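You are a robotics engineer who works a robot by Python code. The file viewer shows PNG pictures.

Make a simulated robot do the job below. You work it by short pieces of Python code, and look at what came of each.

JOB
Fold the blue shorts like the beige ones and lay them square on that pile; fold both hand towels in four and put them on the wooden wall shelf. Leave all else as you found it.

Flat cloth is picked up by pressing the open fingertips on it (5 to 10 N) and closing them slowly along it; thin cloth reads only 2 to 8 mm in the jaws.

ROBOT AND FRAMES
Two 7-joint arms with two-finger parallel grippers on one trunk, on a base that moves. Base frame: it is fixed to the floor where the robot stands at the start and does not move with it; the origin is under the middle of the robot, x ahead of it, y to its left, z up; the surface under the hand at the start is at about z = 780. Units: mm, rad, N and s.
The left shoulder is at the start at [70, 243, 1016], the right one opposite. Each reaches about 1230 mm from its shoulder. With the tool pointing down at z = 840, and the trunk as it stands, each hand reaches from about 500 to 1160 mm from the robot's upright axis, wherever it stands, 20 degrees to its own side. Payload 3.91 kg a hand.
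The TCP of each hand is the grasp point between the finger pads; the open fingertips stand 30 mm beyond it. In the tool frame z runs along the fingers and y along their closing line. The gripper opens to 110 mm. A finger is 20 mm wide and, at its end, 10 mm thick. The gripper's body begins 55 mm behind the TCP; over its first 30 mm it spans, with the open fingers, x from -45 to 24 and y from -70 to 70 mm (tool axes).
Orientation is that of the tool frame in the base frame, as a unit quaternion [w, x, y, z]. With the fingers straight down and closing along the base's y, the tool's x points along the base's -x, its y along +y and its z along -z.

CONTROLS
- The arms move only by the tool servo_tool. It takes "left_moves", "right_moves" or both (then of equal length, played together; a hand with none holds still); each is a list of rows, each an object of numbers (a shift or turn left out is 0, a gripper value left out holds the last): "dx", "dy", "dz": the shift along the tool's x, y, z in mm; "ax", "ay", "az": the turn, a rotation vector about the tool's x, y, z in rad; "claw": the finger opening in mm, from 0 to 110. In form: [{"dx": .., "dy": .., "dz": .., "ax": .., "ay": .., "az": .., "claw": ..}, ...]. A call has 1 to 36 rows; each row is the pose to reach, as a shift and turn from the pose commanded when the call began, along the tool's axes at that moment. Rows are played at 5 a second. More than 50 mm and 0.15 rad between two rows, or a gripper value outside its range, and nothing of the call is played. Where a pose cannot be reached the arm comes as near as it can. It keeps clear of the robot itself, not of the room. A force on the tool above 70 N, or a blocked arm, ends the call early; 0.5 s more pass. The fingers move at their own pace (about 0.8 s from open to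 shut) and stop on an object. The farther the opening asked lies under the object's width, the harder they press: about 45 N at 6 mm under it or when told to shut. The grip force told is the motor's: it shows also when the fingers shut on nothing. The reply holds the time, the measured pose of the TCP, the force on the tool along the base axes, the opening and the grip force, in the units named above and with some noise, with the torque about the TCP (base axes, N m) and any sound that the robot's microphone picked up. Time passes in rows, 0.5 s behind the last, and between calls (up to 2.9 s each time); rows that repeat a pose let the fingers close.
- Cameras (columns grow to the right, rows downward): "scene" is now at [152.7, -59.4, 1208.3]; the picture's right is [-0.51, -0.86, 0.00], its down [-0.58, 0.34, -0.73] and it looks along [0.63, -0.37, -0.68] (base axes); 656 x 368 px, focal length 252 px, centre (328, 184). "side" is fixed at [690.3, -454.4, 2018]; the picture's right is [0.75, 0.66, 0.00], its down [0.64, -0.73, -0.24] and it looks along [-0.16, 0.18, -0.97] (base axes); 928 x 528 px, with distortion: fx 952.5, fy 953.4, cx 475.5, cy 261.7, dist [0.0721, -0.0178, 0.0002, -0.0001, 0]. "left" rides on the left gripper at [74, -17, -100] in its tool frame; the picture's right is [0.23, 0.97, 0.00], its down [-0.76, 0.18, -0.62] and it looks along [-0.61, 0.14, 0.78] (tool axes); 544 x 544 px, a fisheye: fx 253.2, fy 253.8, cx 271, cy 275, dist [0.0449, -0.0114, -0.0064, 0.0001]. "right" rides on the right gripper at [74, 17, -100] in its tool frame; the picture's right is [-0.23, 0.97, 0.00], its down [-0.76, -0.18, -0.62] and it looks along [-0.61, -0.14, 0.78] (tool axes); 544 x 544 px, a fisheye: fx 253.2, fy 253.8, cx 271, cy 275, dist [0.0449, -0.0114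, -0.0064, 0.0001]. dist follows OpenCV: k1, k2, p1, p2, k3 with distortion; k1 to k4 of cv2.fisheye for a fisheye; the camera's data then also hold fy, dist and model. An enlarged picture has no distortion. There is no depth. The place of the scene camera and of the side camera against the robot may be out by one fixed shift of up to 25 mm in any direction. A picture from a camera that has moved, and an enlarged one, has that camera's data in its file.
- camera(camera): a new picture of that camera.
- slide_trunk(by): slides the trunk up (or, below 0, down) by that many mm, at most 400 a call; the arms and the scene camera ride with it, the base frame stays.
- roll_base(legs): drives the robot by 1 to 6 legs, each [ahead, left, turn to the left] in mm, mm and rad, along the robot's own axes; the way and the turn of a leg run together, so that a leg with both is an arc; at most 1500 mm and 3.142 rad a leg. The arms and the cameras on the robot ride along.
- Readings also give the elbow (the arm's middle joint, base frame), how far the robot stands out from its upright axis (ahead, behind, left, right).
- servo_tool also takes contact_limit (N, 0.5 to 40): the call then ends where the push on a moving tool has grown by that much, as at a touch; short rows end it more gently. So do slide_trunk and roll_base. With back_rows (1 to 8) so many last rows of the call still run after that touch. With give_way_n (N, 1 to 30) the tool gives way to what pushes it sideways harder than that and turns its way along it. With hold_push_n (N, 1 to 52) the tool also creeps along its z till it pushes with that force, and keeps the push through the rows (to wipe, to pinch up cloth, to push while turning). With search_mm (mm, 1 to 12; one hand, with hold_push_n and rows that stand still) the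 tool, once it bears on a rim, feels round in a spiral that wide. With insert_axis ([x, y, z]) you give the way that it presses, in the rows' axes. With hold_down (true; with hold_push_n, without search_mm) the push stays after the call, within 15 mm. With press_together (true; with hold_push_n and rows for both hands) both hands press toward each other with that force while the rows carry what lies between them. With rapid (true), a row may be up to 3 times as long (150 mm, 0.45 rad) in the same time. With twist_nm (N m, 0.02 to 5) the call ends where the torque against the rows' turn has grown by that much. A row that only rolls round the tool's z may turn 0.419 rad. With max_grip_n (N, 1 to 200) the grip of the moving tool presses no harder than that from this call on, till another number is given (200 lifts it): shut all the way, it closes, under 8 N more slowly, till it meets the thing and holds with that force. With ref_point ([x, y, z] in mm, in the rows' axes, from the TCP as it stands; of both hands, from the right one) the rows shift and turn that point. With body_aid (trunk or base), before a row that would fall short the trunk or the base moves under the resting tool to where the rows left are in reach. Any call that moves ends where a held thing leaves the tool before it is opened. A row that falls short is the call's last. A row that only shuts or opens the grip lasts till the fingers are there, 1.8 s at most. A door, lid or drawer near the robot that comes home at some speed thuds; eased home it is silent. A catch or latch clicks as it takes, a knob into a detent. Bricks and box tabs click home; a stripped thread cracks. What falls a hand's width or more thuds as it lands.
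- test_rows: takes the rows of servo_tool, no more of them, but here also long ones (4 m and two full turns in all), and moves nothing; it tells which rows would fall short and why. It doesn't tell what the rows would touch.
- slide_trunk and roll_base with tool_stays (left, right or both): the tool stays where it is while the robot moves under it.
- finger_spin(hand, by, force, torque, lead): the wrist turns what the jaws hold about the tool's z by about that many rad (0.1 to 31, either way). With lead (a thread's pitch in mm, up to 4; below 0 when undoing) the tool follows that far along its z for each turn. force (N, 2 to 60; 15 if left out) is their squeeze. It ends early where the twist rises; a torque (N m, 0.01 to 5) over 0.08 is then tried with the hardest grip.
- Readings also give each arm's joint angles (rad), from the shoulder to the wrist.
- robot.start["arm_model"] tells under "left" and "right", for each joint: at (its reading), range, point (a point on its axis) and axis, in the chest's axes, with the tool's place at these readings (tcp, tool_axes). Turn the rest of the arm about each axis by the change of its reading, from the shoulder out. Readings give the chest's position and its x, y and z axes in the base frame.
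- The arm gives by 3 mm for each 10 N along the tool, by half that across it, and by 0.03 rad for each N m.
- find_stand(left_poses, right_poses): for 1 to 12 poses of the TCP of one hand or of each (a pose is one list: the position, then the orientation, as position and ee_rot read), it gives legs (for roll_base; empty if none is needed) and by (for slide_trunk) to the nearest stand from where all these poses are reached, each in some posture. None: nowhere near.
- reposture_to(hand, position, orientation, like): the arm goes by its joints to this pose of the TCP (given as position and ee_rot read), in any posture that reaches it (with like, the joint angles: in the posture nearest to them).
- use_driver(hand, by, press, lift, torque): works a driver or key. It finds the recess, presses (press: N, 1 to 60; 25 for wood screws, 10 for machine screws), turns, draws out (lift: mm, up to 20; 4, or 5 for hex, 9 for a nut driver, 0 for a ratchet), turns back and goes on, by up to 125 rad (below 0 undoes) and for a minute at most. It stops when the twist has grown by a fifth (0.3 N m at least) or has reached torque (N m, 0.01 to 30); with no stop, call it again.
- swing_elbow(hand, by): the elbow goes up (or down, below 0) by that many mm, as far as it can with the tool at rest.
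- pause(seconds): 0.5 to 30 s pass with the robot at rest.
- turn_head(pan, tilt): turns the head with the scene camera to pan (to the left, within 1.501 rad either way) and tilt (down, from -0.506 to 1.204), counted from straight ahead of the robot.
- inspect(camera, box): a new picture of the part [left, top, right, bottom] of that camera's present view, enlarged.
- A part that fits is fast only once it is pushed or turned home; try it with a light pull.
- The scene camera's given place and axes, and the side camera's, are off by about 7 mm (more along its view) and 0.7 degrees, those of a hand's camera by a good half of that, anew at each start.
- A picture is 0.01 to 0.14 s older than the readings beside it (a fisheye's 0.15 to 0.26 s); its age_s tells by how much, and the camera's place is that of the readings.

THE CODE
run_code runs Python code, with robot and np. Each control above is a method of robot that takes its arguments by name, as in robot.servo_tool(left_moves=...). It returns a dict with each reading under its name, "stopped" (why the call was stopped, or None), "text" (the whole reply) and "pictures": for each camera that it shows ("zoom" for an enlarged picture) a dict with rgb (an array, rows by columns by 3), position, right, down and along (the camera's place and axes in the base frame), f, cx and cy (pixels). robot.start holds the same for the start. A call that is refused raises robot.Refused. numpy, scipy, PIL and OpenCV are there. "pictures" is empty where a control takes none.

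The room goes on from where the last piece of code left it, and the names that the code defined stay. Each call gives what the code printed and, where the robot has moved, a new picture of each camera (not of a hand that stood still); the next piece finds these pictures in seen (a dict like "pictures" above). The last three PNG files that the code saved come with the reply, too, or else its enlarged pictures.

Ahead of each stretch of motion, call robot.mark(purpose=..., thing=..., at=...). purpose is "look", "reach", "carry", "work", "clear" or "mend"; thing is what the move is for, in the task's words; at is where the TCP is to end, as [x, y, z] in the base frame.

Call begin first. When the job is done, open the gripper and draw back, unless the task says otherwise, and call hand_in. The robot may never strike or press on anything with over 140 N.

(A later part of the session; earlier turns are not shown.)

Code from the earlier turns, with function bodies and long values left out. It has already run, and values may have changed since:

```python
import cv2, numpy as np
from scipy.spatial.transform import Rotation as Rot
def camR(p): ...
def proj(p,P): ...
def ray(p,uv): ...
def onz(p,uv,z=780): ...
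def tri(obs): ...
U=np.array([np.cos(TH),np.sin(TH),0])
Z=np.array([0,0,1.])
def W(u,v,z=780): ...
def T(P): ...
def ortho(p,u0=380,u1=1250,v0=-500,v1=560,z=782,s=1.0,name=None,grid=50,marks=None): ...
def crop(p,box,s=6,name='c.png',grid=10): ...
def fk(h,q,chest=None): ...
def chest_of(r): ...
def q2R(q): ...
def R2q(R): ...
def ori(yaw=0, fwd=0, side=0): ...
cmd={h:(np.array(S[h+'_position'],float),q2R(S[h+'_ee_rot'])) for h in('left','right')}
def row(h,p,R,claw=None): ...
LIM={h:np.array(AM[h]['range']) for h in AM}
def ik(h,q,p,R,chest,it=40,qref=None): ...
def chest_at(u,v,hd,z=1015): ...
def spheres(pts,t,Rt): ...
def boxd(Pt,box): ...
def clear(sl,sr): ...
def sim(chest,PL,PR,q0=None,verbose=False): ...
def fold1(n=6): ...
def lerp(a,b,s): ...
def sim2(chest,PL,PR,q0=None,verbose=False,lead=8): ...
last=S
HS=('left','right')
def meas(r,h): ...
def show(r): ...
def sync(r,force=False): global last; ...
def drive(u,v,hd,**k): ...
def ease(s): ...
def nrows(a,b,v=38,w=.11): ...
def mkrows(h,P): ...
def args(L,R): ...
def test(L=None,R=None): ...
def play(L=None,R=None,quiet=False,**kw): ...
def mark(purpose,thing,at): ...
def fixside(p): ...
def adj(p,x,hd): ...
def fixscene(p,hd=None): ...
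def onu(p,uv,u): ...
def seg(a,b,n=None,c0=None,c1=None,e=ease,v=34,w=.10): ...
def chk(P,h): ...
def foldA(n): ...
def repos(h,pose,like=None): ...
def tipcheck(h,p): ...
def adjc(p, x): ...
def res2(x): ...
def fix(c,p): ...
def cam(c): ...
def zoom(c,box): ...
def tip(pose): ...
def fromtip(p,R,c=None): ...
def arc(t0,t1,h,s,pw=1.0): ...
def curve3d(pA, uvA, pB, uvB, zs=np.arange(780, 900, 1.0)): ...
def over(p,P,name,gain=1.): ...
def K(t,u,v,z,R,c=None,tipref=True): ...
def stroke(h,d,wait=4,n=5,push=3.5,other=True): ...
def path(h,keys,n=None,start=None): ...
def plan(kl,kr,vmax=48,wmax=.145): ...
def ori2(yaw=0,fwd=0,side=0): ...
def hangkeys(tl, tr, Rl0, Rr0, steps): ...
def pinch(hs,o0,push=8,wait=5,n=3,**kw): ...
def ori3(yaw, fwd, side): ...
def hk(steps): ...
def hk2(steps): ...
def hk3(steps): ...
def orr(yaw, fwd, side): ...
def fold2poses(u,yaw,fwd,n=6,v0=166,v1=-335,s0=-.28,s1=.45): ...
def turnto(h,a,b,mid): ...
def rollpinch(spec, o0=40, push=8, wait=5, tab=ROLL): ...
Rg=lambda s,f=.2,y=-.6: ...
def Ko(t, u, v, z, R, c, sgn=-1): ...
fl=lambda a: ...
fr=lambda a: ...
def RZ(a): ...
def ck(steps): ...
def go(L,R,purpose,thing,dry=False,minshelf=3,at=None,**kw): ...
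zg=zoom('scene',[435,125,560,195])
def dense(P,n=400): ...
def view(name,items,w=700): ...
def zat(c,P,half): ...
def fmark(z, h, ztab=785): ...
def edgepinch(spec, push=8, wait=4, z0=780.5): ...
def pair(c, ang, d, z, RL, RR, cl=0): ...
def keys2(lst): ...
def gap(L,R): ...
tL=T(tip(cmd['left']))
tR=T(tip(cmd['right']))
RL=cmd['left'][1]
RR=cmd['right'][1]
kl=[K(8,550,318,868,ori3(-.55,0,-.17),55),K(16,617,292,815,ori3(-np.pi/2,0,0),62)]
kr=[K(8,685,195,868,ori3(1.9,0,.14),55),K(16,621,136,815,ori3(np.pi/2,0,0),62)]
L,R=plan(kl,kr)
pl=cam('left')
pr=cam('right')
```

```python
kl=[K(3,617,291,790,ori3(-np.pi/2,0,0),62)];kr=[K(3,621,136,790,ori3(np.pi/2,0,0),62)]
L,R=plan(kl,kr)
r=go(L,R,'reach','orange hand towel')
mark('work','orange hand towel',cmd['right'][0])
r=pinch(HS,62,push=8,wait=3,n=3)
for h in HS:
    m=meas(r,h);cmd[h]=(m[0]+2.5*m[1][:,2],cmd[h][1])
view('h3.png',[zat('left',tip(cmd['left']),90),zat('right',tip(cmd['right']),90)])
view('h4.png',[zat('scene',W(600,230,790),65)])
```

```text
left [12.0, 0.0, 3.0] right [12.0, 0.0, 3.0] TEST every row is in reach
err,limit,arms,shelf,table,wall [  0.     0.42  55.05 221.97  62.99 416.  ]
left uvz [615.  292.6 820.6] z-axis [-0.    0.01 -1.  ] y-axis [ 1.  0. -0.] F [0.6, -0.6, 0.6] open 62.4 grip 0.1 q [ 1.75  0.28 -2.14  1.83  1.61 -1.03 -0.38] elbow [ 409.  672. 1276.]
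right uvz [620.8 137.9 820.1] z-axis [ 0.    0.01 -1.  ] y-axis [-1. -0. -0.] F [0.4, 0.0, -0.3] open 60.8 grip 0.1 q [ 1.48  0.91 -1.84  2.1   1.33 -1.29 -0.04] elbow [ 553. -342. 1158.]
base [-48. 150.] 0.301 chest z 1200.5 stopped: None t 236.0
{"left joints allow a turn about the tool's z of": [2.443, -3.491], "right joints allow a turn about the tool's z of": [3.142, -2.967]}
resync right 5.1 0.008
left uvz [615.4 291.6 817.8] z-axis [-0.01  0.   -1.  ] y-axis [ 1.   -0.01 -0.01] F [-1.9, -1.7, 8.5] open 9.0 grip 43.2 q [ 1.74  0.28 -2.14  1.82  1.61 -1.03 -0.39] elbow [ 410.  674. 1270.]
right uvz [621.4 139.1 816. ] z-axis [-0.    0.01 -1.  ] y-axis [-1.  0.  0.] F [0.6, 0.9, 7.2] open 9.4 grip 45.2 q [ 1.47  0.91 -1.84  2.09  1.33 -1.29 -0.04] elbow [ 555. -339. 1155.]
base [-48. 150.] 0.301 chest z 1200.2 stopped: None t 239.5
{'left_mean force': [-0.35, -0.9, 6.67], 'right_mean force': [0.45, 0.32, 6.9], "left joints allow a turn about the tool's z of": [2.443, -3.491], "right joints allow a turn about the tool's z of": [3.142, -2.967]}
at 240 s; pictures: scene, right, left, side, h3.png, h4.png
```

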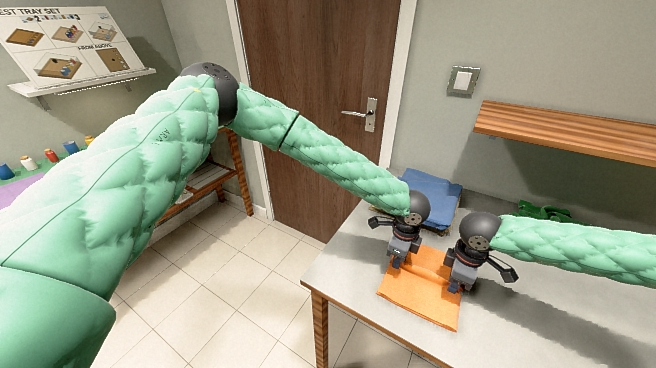

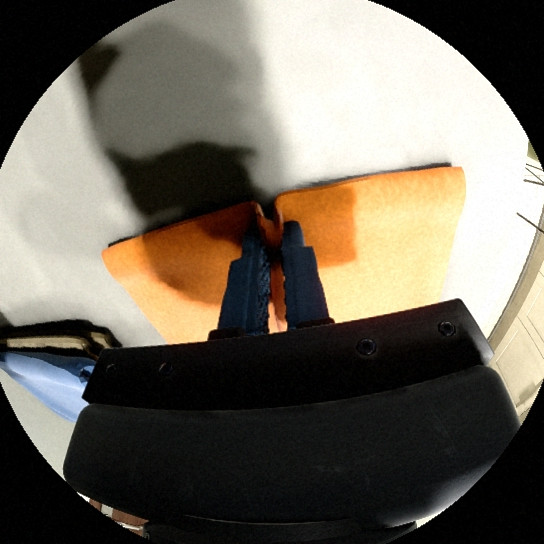

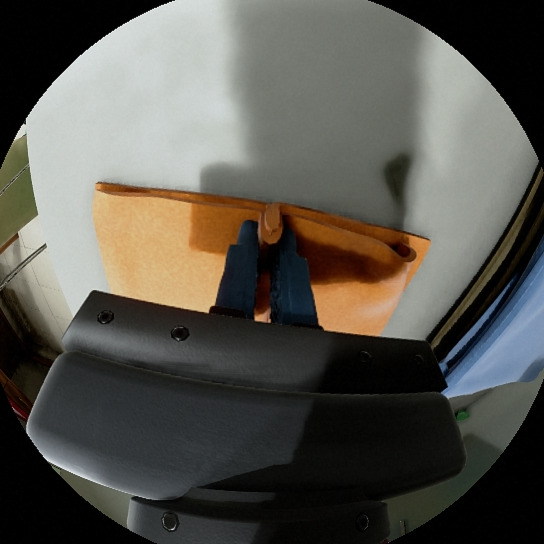

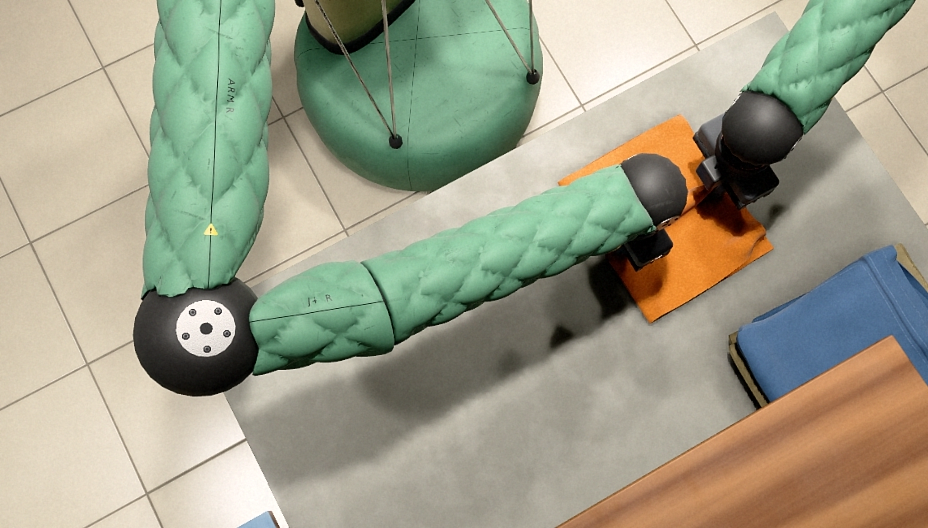

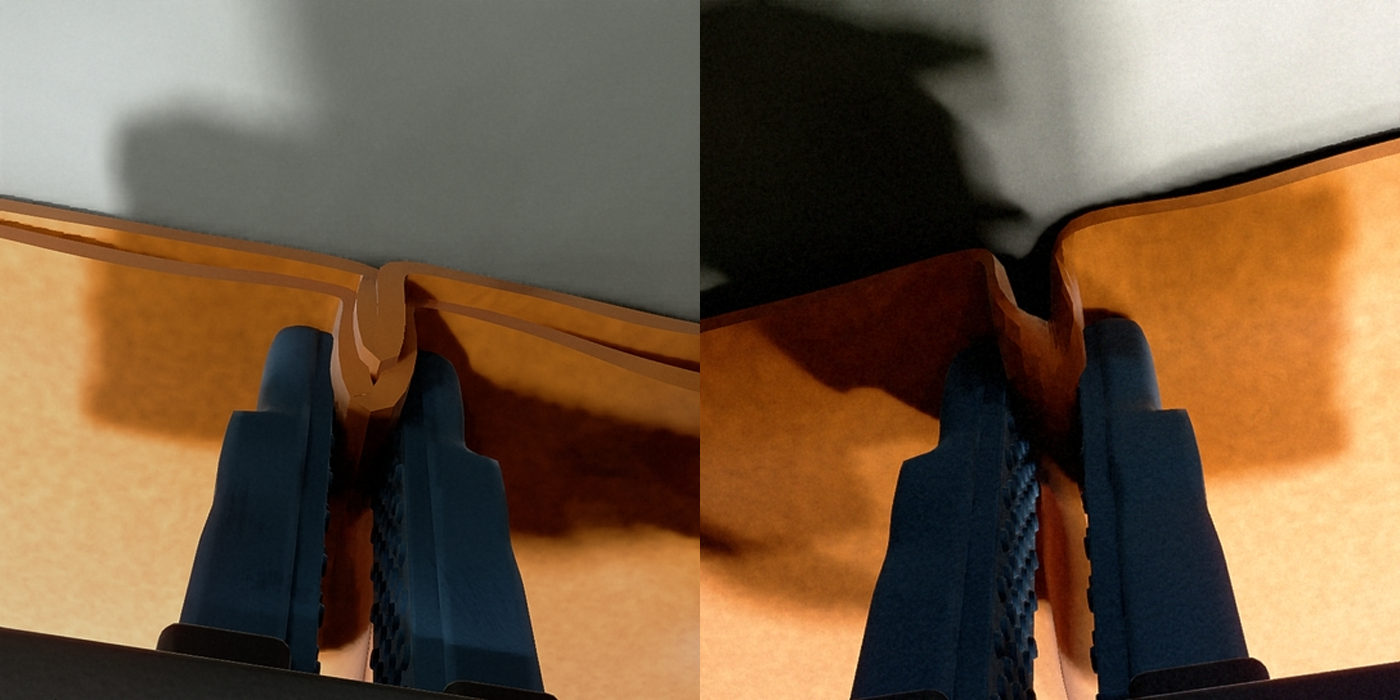

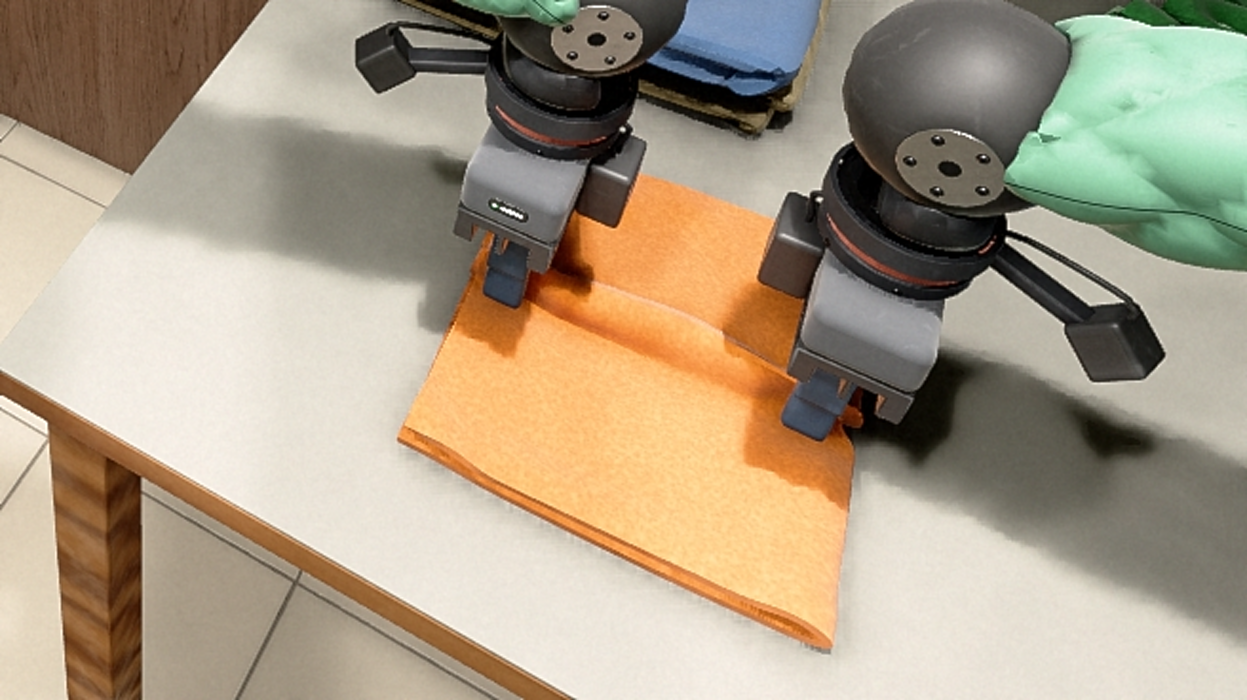

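```python
print(T(onz(zg,(595,292),784)).round(),T(onz(zg,(97,265),784)).round())
def RT(t): return ori3(-np.pi/2,0,t),ori3(np.pi/2,0,-t)
print([T(x[:,2]).round(2) for x in RT(.5)])
def seq(lst,n=3):
    PL=[];PR=[]
    for a,b in zip(lst[:-1],lst[1:]):
        m=max(n,int(max(np.linalg.norm(Rot.from_matrix(a[i][1].T@b[i][1]).as_rotvec()) for i in(0,1))/.35))
        for s in np.linspace(0,1,m+1)[1:]:
            PL.append(lerp(a[0],b[0],s));PR.append(lerp(a[1],b[1],s))
    return PL,PR
def trial(st,z=1200,verbose=False):
    ch=chest_at(*st,z);P=np.pi
    ph={'shelf':[pair((700,60),-P/2,154,1290,*RT(0)),pair((1060,60),-P/2,154,1270,*RT(.45)),pair((950,60),-P/2,154,1175,*RT(.85))],
        'down':[pair((950,60),-P/2,154,1175,*RT(.85)),pair((780,0),-P/2,200,1200,*RT(.5)),pair((740,-80),-P/2,240,900,ori3(-2.1,0,.1),ori3(-.3,0,.1))],
        'pick':[pair((740,-80),-P/2,240,900,ori3(-2.1,0,.1),ori3(-.3,0,.1)),pair((840,-85),-P/2,240,815,ori3(-2.4,0,.1),ori3(-.85,0,.1)),(fromtip(W(945,28,783),ori3(-2.4,0,.2)),fromtip(W(905,-208,783),ori3(-.85,0,.2)))],
        'hang':[pair((780,-90),-P/2,220,830,ori3(-2.2,0,.2),ori3(-.9,0,.2)),pair((660,-120),-.8,218,1000,ori3(-1.1,0,0),ori3(-.4,0,0)),pair((650,-200),0,218,1200,ori3(-.15,0,0),ori3(.15,0,0))],
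        'S':[pair((650,-200),0,218,1200,ori3(-.15,0,0),ori3(.15,0,0)),pair((650,75),0,218,962,ori3(-.15,0,0),ori3(.15,0,0)),pair((650,-60),0,218,895,ori3(-.48,0,.33),ori3(.5,0,.3)),pair((650,-138),0,224,804,ori3(-.75,0,.55),ori3(.75,0,.55))],
        'ridge':[pair((650,-138),0,224,850,ori3(-.75,0,.4),ori3(.75,0,.4)),pair((650,-60),-.8,200,870,ori3(-1.2,0,.2),ori3(1.2,0,.2)),pair((650,-60),-P/2,154,788,*RT(0))],
        'shelf2':[pair((650,-60),-P/2,154,900,*RT(0)),pair((720,-150),-P/2,154,1290,*RT(.2)),pair((1060,-200),-P/2,154,1270,*RT(.45)),pair((950,-200),-P/2,154,1175,*RT(.85))]}
    q={h+'_joint angles':np.array(last[h+'_joint angles']) for h in HS};out={}
    for k,lst in ph.items():
        PL,PR=seq(lst);w=np.array([0,9,1e4,1e4,1e4,1e4])
        for h,P_ in(('left',PL),('right',PR)):
            qq=q[h+'_joint angles'];t,Rt,_,_=fk(h,qq,ch)
            for s in np.linspace(0,1,6)[1:]:
                x=lerp((t,Rt),P_[0],s);qq=ik(h,qq,x[0],x[1],ch)[0]
            q[h+'_joint angles']=qq
        for a,b in zip(PL,PR):
            o={}
            for h,x in(('left',a),('right',b)):
                qq,e,pts,t,Rt=ik(h,q[h+'_joint angles'],x[0],x[1],ch);q[h+'_joint angles']=qq;o[h]=spheres(pts,t,Rt)
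                w[0]=max(w[0],e);w[1]=min(w[1],np.minimum(qq-LIM[h][:,0],LIM[h][:,1]-qq).min())
            w[2:]=np.minimum(w[2:],clear(o['left'],o['right']))
        print('  ',k,w.round(2),q['left_joint angles'].round(1),q['right_joint angles'].round(1))
for st in[(30,-120,.2),(20,-100,.1),(50,-150,.3)]:
    print(st);trial(st)
```

```text
[[ 888. -225.  784.]] [[932.  48. 784.]]
[array([ 0.48,  0.  , -0.88]), array([ 0.48, -0.  , -0.88])]
(30, -120, 0.2)
   shelf [  0.     0.29  54.    38.37 393.51  25.84] [ 2.1  0.5 -2.1  1.7  1.2 -0.8 -0.4] [ 1.9  0.5 -1.8  1.7  1.  -1.4 -0.1]
   down [  0.     0.42  69.33  70.32 172.47 223.24] [ 1.9  0.4 -2.1  1.9  1.7 -1.  -1. ] [ 1.6  1.  -1.8  2.   1.5 -1.3  1.6]
   pick [  0.     0.43 117.35  34.71  53.9  101.53] [ 1.6  0.2 -2.1  1.2  1.8 -0.9 -1.7] [ 1.4  0.8 -1.8  1.6  1.4 -1.1  1.9]
   hang [  0.01   0.27  51.45  77.8  158.57 289.58] [ 2.4  0.1 -1.9  2.   2.3 -1.2  1.2] [ 1.9  0.9 -1.6  1.9  1.9 -1.7  1.1]
   S [  0.12   0.18  64.51  35.13  52.43 226.56] [ 1.9 -0.2 -2.3  2.1  1.4 -1.3  1.3] [ 1.3  0.8 -1.6  1.7  1.9 -1.2  0.2]
   ridge [  0.02   0.26  53.01  40.82  61.   264.29] [ 1.8  0.3 -2.3  2.   1.6 -0.9 -0.3] [ 1.4  0.8 -1.8  2.1  1.3 -1.3 -0. ]
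   shelf2 [  0.02   0.23  54.    38.37 302.63  25.84] [ 2.2  0.1 -2.2  1.6  1.3 -0.8 -0.1] [ 1.8  1.  -1.7  1.9  1.  -1.3 -0.4]
(20, -100, 0.1)
   shelf [  0.     0.3   54.    38.37 393.51  25.84] [ 2.1  0.6 -2.1  1.7  1.2 -0.9 -0.3] [ 1.9  0.5 -1.8  1.7  1.  -1.3 -0.1]
   down [  0.     0.39  69.33  70.32 172.47 223.24] [ 1.9  0.5 -2.2  1.9  1.7 -1.  -0.9] [ 1.6  0.9 -1.7  2.   1.5 -1.3  1.5]
   pick [  0.     0.4  117.35  32.24  53.9  101.53] [ 1.6  0.3 -2.1  1.3  1.8 -0.9 -1.6] [ 1.4  0.7 -1.7  1.6  1.4 -1.1  1.8]
   hang [  0.     0.28  51.45  77.8  158.57 289.58] [ 2.4  0.2 -1.9  2.   2.3 -1.2  1.2] [ 1.9  0.8 -1.6  1.8  1.9 -1.7  1. ]
   S [  0.15   0.19  64.51  35.13  52.43 226.56] [ 1.9 -0.2 -2.3  2.1  1.4 -1.3  1.4] [ 1.3  0.7 -1.6  1.6  1.9 -1.3  0.1]
   ridge [  0.04   0.24  53.01  40.82  61.   264.29] [ 1.8  0.4 -2.3  2.   1.6 -0.9 -0.2] [ 1.4  0.7 -1.8  2.1  1.3 -1.3 -0.1]
   shelf2 [  0.02   0.25  54.    38.37 302.63  25.84] [ 2.2  0.1 -2.2  1.6  1.3 -0.9 -0. ] [ 1.8  0.9 -1.6  1.9  1.  -1.2 -0.4]
(50, -150, 0.3)
   shelf [  0.01   0.28  54.    38.37 390.17  25.84] [ 2.1  0.5 -2.1  1.7  1.2 -0.8 -0.4] [ 1.9  0.6 -1.8  1.8  1.  -1.4 -0. ]
   down [  0.     0.38  69.33  70.32 172.47 223.24] [ 1.9  0.4 -2.1  1.9  1.7 -1.  -1. ] [ 1.6  1.  -1.8  2.1  1.5 -1.3  1.7]
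   pick [  0.     0.44 117.35  36.38  53.9  101.53] [ 1.6  0.2 -2.   1.2  1.8 -1.  -1.7] [ 1.4  0.9 -1.8  1.7  1.4 -1.1  2. ]
   hang [  0.01   0.27  51.45  77.8  158.57 289.58] [ 2.4  0.1 -1.9  2.   2.4 -1.1  1.1] [ 1.9  1.  -1.6  2.   1.9 -1.7  1.2]
   S [  0.16   0.15  64.52  35.14  52.43 226.57] [ 1.9 -0.3 -2.3  2.1  1.3 -1.3  1.3] [ 1.3  0.9 -1.7  1.8  1.9 -1.1  0.3]
   ridge [  0.01   0.27  53.    40.83  61.   264.3 ] [ 1.8  0.3 -2.3  2.   1.6 -0.9 -0.3] [ 1.4  0.9 -1.8  2.2  1.3 -1.3  0.1]
   shelf2 [  0.03   0.2   54.    38.37 302.63  25.84] [ 2.2  0.  -2.2  1.6  1.3 -0.8 -0.1] [ 1.9  1.1 -1.7  2.   1.  -1.3 -0.3]
at 240 s; pictures: none, as the robot has not moved
```

```python
def RP(ang,t):
    # both hands on a ridge; ang: direction from left grip to right grip; t: lean of the fingers across the ridge
    return ori3(ang,0,t),ori3(ang+np.pi,0,-t)
P2=np.pi/2
a0=np.arctan2(*(T(tip(cmd['right']))-T(tip(cmd['left'])))[[1,0]]);print(a0,np.linalg.norm(tip(cmd['right'])-tip(cmd['left'])))
kl,kr=keys2([(2,(618,215),a0,154,825,*RP(-P2,0)),(6,(620,217),a0+.02,155,930,*RP(-P2+.03,0)),(15,(680,250),-P2+.2,155,1275,*RP(-P2+.2,.1))])
L,R=plan(kl,kr);print(gap(L,R))
r=go(L,R,'carry','orange hand towel')
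view('h5.png',[zat('left',tip(cmd['left'])-Z*50,110),zat('right',tip(cmd['right'])-Z*50,110)])
view('h6.png',[zat('scene',W(680,250,1230),55)])
```

```text
-1.5318836890529282 152.3884388322573
[153. 154. 154. 154. 155. 155. 155. 155. 155. 155. 155. 155. 155. 155. 155. 155. 155.]
left [45.9, 0.027, 17.0] right [46.4, 0.027, 17.0] TEST every row is in reach
err,limit,arms,shelf,table,wall [  0.01   0.26  53.98 155.15  92.22 354.68]
left uvz [ 662.2  324.6 1303.7] z-axis [ 0.09  0.02 -1.  ] y-axis [0.98 0.19 0.09] F [0.1, -1.2, -0.1] open 8.6 grip 41.4 q [ 2.21  0.39 -1.83  1.68  2.06 -1.48 -0.48] elbow [ 294.  689. 1501.]
right uvz [ 689.6  174.6 1304.9] z-axis [ 0.1   0.02 -0.99] y-axis [-0.98 -0.19 -0.1 ] F [0.0, 1.0, -0.9] open 9.0 grip 44.8 q [ 1.99  0.81 -1.52  1.87  1.85 -1.78 -0.37] elbow [ 549. -301. 1366.]
base [-48. 150.] 0.301 chest z 1200.6 stopped: None t 243.5
{"left joints allow a turn about the tool's z of": [2.618, -4.014], "right joints allow a turn about the tool's z of": [3.491, -2.618]}
at 244 s; pictures: scene, right, left, side, h5.png, h6.png
```

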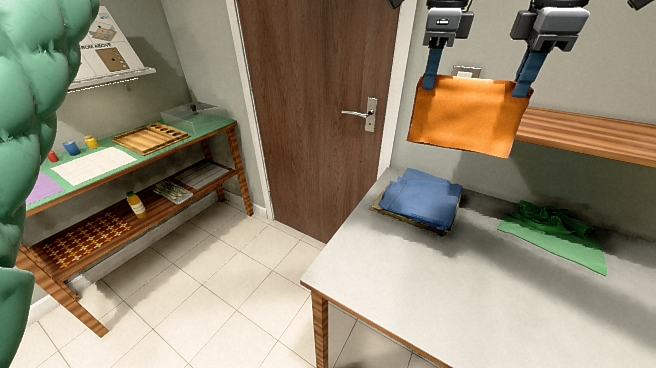

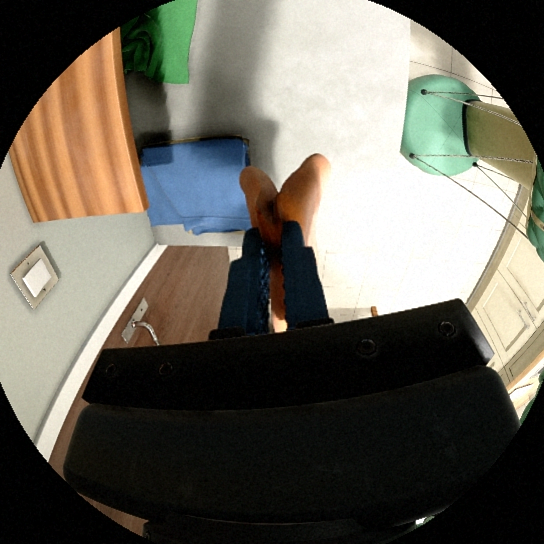

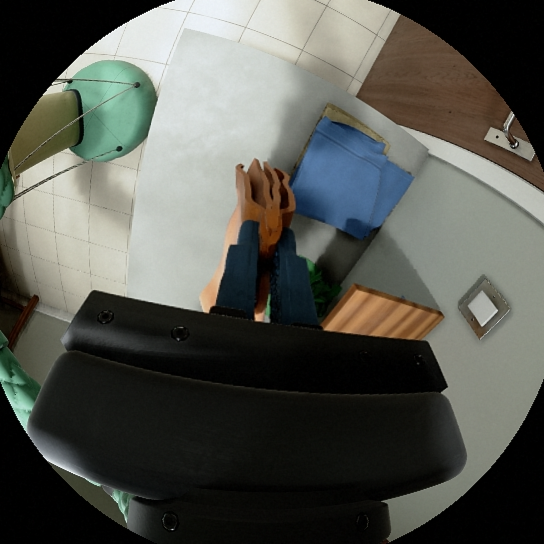

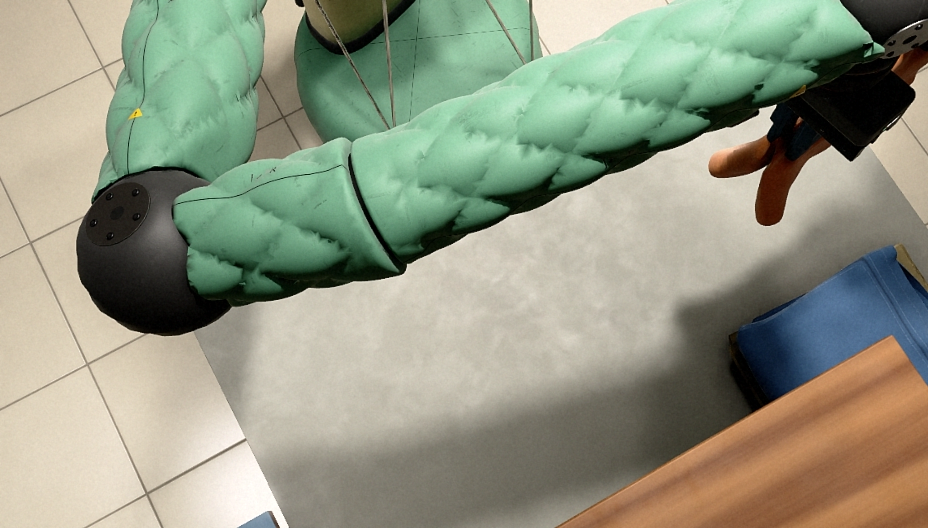

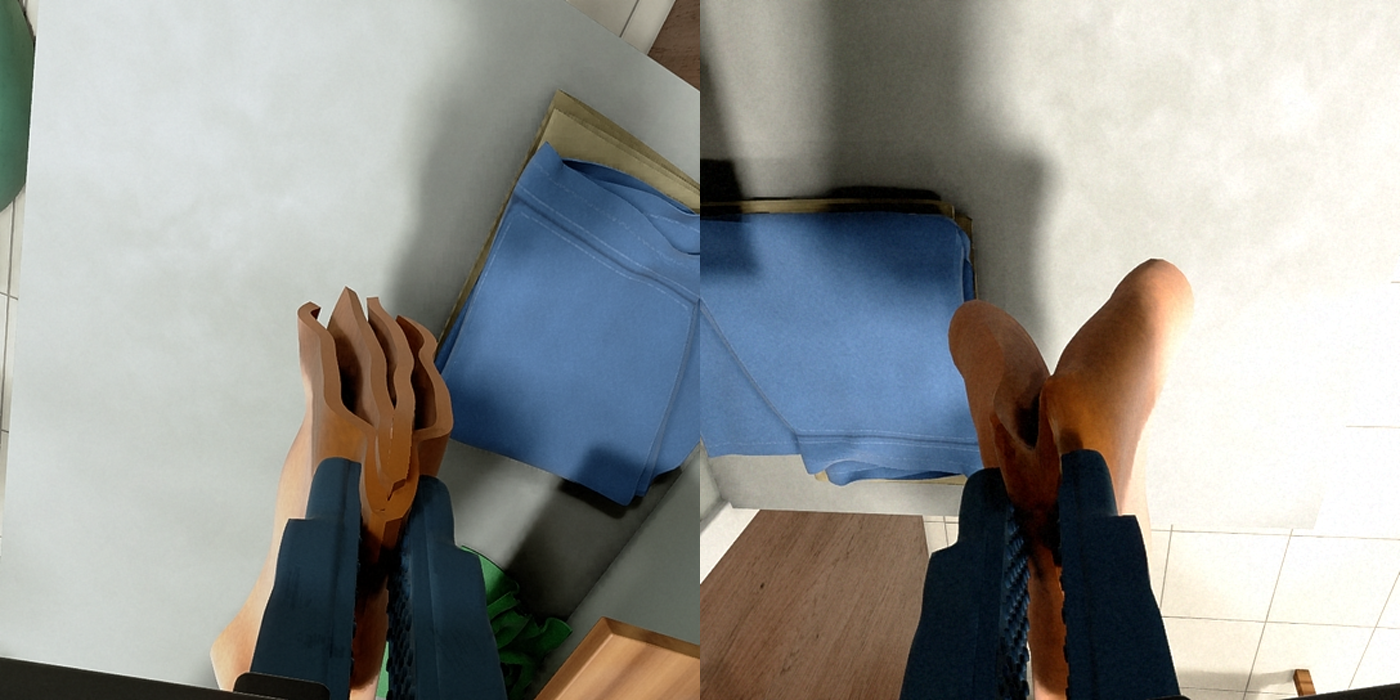

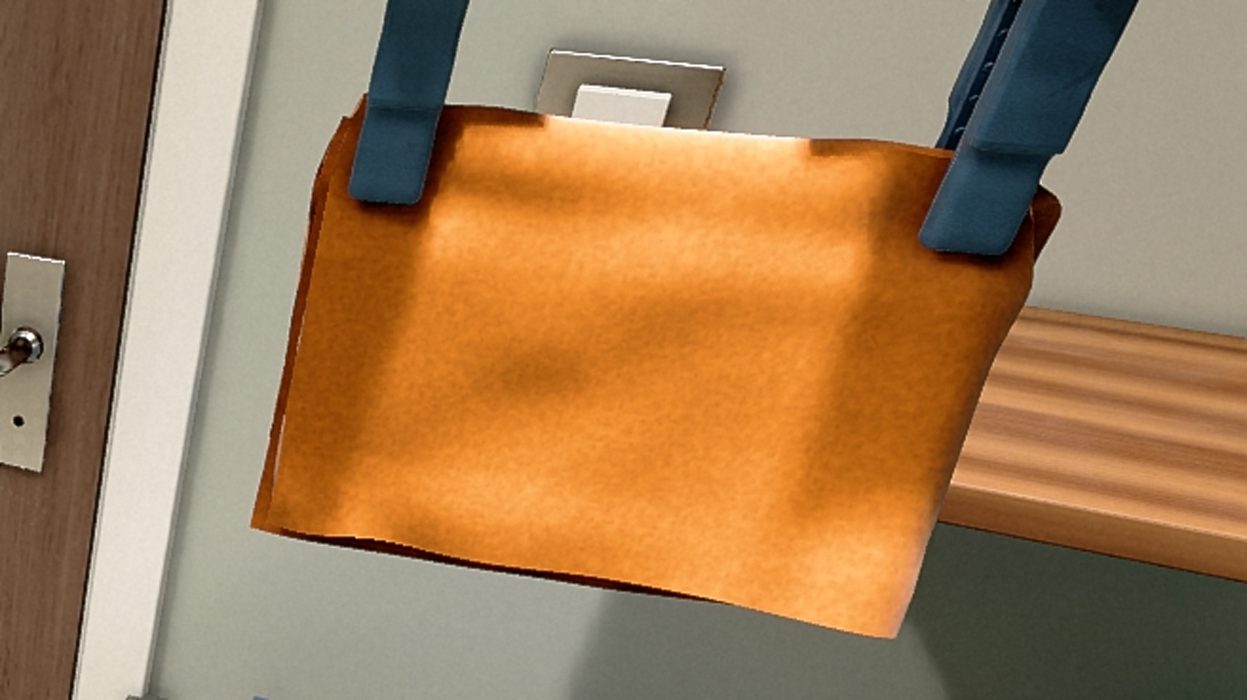

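```python
pc=cam('scene');pl=cam('left');pr=cam('right');ps=cam('side')
for n,o in(('closed near',[(pc,(508,158)),(pr,(318,156)),(ps,(710,166))]),('closed far',[(pr,(247,167)),(ps,(768,225))]),('open near',[(pc,(408,141)),(pl,(255,159))])):
    a,e=tri(o);print(n,T(a).round(),e)
print(T(tip(meas(last,'left'))),T(tip(meas(last,'right'))))
mark('carry','orange hand towel',W(750,-210,1305))
r=drive(20,-90,.1)
pc=cam('scene');ps=cam('side')
view('h7.png',[ortho(ps,800,1150,-480,280,1141,1.5),],w=520)
```

```text
closed near [ 659.  151. 1167.] [0.9, 3.2, 3.1]
closed far [ 730.  164. 1166.] [3.2, 3.2]
open near [ 656.  343. 1156.] [2.1, 2.1]
[ 664.822  325.278 1273.823] [ 692.719  175.166 1275.065]
left uvz [ 752.1  -60.5 1302.9] z-axis [ 0.1   0.01 -1.  ] y-axis [ 1.  -0.   0.1] F [-0.1, -1.4, -0.3] open 8.6 grip 40.5 q [ 2.21  0.39 -1.83  1.68  2.06 -1.48 -0.47] elbow [ 464.  371. 1502.]
right uvz [ 749.2 -213.2 1304.8] z-axis [ 0.1  -0.   -0.99] y-axis [-0.99 -0.01 -0.1 ] F [0.6, 0.7, -0.6] open 9.0 grip 45.1 q [ 1.99  0.81 -1.52  1.87  1.85 -1.78 -0.38] elbow [ 517. -650. 1366.]
base [ 22. -90.] 0.103 chest z 1200.5 stopped: None t 247.2
at 249 s; pictures: scene, right, left, side, h7.png
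```

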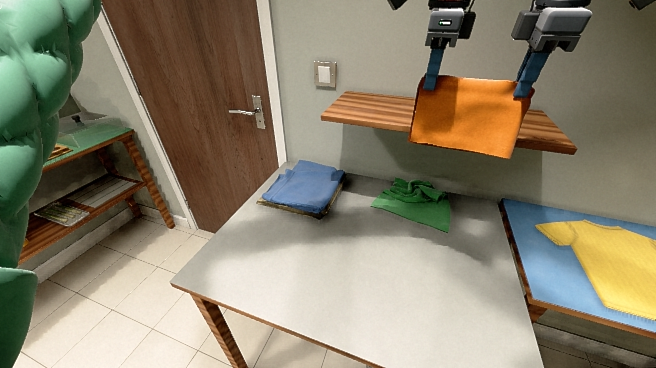

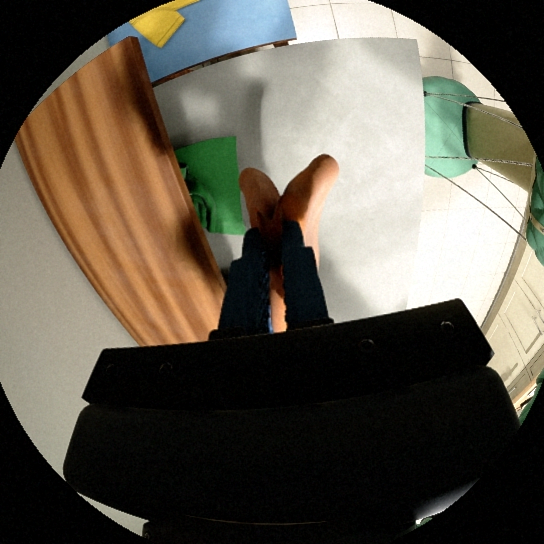

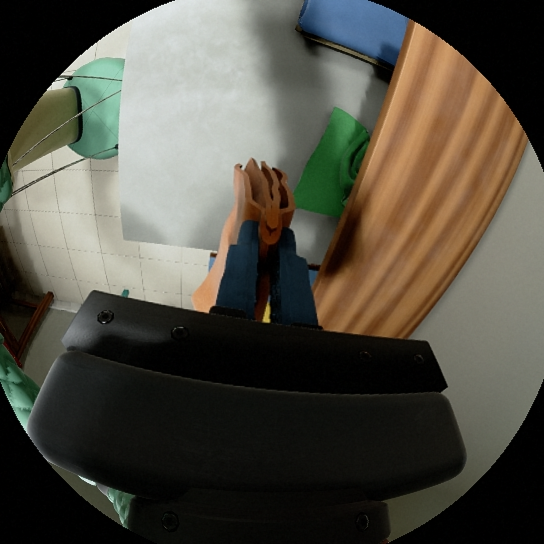

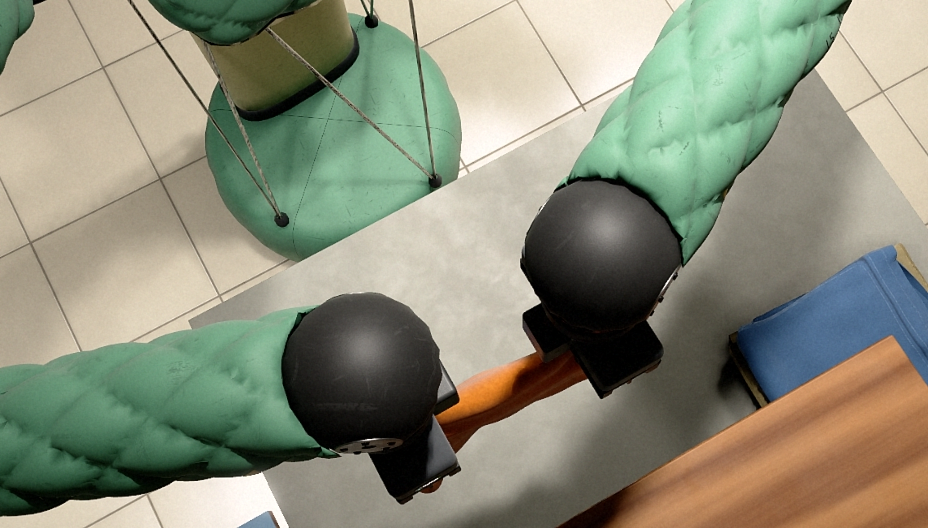

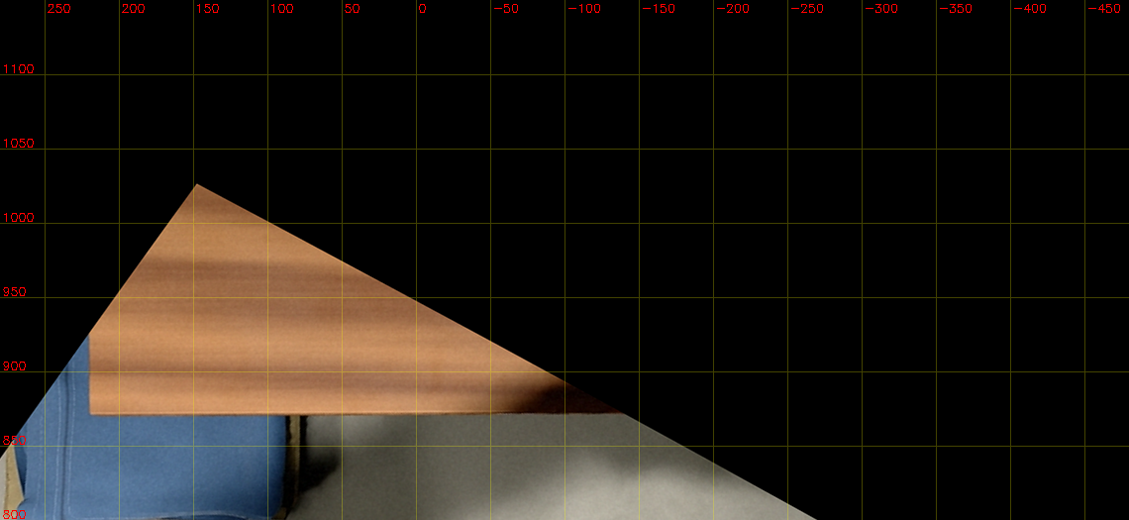

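```python
za=zat('right',W(872,-414,1141),30);zb=zat('scene',W(872,-414,1141),20);zc=zat('left',W(872,215,1141),30);zd=zat('scene',W(872,215,1141),20);ze=zat('side',W(872,215,1141),40)
def dot(z,P):
    im=np.ascontiguousarray(z['rgb']).copy()
    for x in proj(z,np.array(P)):cv2.circle(im,(int(round(x[0])),int(round(x[1]))),4,(0,0,255),1)
    return im
A=[W(872,-414,1141)];B=[W(872,217,1141)]
view('i1.png',[dot(za,A),dot(zb,A)],w=450);view('i2.png',[dot(zc,B),dot(zd,B),dot(ze,B)],w=350)
def shelfpath(vc,d=155,z0=1141):
    return keys2([(4,(900,vc*.7+.3*T(tip(cmd['left']))[1]-23,),-P2,d,z0+146,*RP(-P2,.3)),(9,(1072,vc),-P2,d,z0+133,*RP(-P2,.5)),(11,(1074,vc),-P2,d,z0+120,*RP(-P2,.5)),(13,(1045,vc),-P2,d,z0+109,*RP(-P2,.55)),
       (15,(1012,vc),-P2,d,z0+95,*RP(-P2,.62)),(17,(975,vc),-P2,d,z0+62,*RP(-P2,.75)),(20,(942,vc),-P2,d,z0+27,*RP(-P2,.9))])
L,R=plan(*shelfpath(-220));print(gap(L,R))
go(L,R,'carry','orange hand towel',dry=True)
```

```text
[153. 154. 154. 155. 155. 155. 155. 155. 155. 155. 155. 155. 155. 155. 155. 155. 155. 155. 155. 155. 155. 155.]
left [44.8, 0.063, 22.0] right [45.8, 0.063, 22.0] TEST every row is in reach
err,limit,arms,shelf,table,wall [  0.01   0.27  53.44  32.26 381.15  17.41]
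NOT PLAYED
at 249 s; pictures: scene, side, i1.png, i2.png
```

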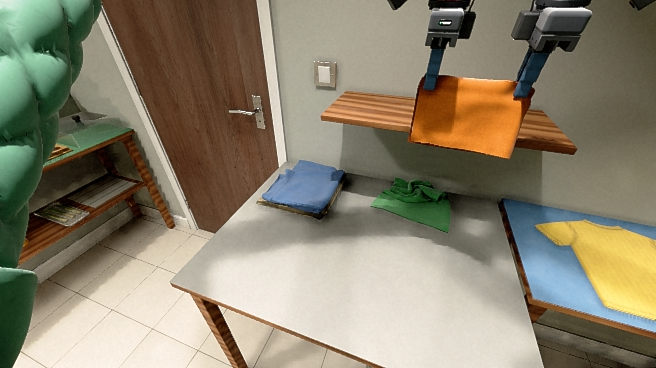

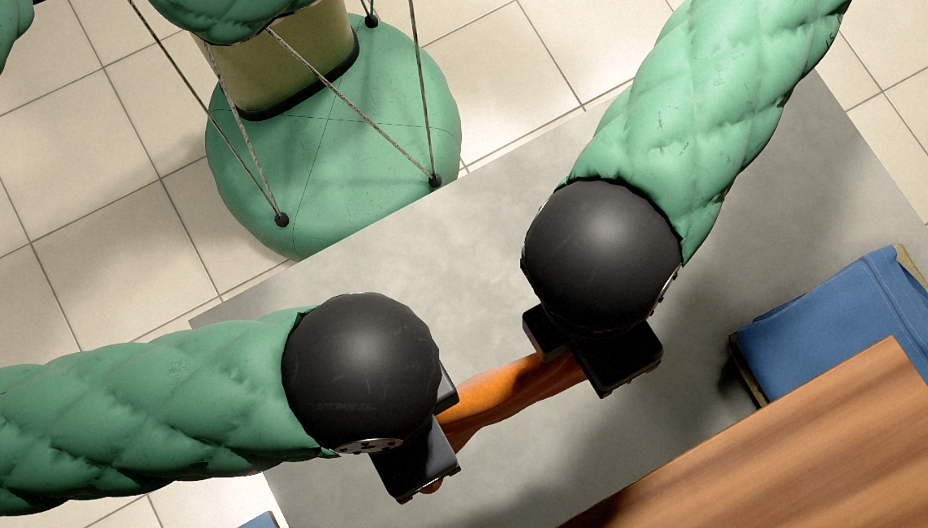

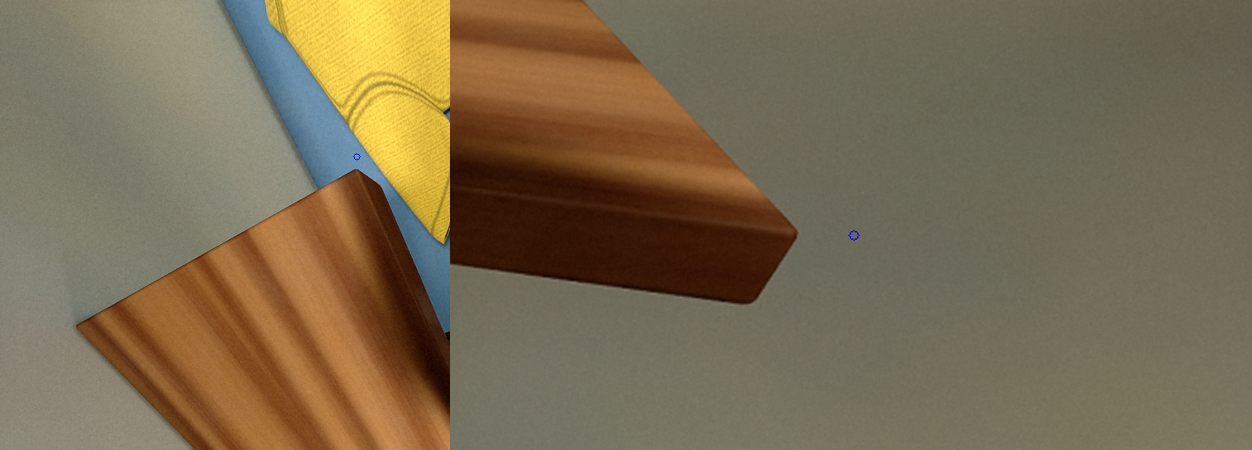

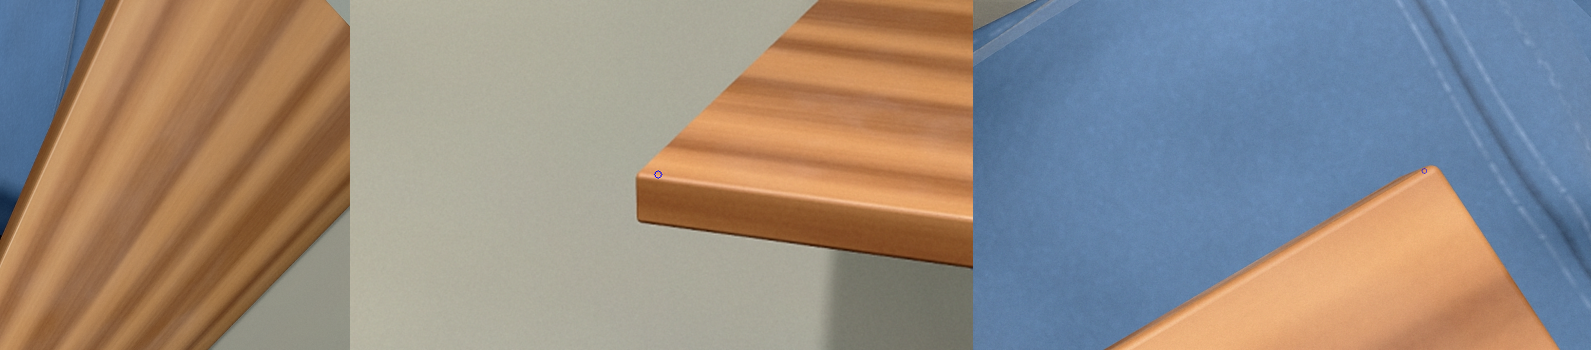

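```python
a,e=tri([(za,(358*544/450,171*544/450)),(zb,((797-450)*368/450,233*368/450))]);print(T(a).round(1),e)
b,e=tri([(zd,((637-350)*368/350,174*368/350)),(ze,((1434-973)*ze['rgb'].shape[0]/350,166*ze['rgb'].shape[0]/350))]);print(T(b).round(1),e)
zs_=(T(a)[2]+T(b)[2])/2;print(zs_)
if abs(zs_-1141)<4:
    L,R=plan(*shelfpath(-215,z0=max(zs_,1141)))
    r=go(L,R,'carry','orange hand towel')
    view('i3.png',[zat('left',tip(cmd['left'])+U*40,120),zat('right',tip(cmd['right'])+U*40,120)])
    view('i4.png',[zat('scene',W(980,-215,1160),40)])
```

```text
[ 877.3 -410.  1137.7] [1.7, 1.7]
[ 871.9  222.5 1139.5] [2.2, 2.2]
1138.5994098940844
left [46.8, 0.064, 21.0] right [47.9, 0.064, 21.0] TEST every row is in reach
err,limit,arms,shelf,table,wall [  0.01   0.27  53.52  32.26 381.15  18.58]
left uvz [ 918.2 -137.4 1186.2] z-axis [ 0.78  0.   -0.63] y-axis [0.63 0.   0.78] F [-0.7, -2.1, 0.4] open 8.6 grip 40.6 q [ 2.16  0.17 -2.11  1.66  1.15 -0.96  0.06] elbow [ 514.  268. 1488.]
right uvz [ 918.6 -291.4 1186.7] z-axis [ 0.78 -0.01 -0.62] y-axis [-0.62 -0.   -0.78] F [0.6, 1.9, 0.2] open 8.2 grip 43.0 q [ 1.8   0.96 -1.64  1.94  0.9  -1.24 -0.37] elbow [ 489. -709. 1276.]
base [ 22. -90.] 0.105 chest z 1201.3 stopped: None t 253.9
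{"left joints allow a turn about the tool's z of": [3.142, -4.189], "right joints allow a turn about the tool's z of": [4.887, -2.967]}
at 254 s; pictures: scene, right, left, side, i3.png, i4.png
```

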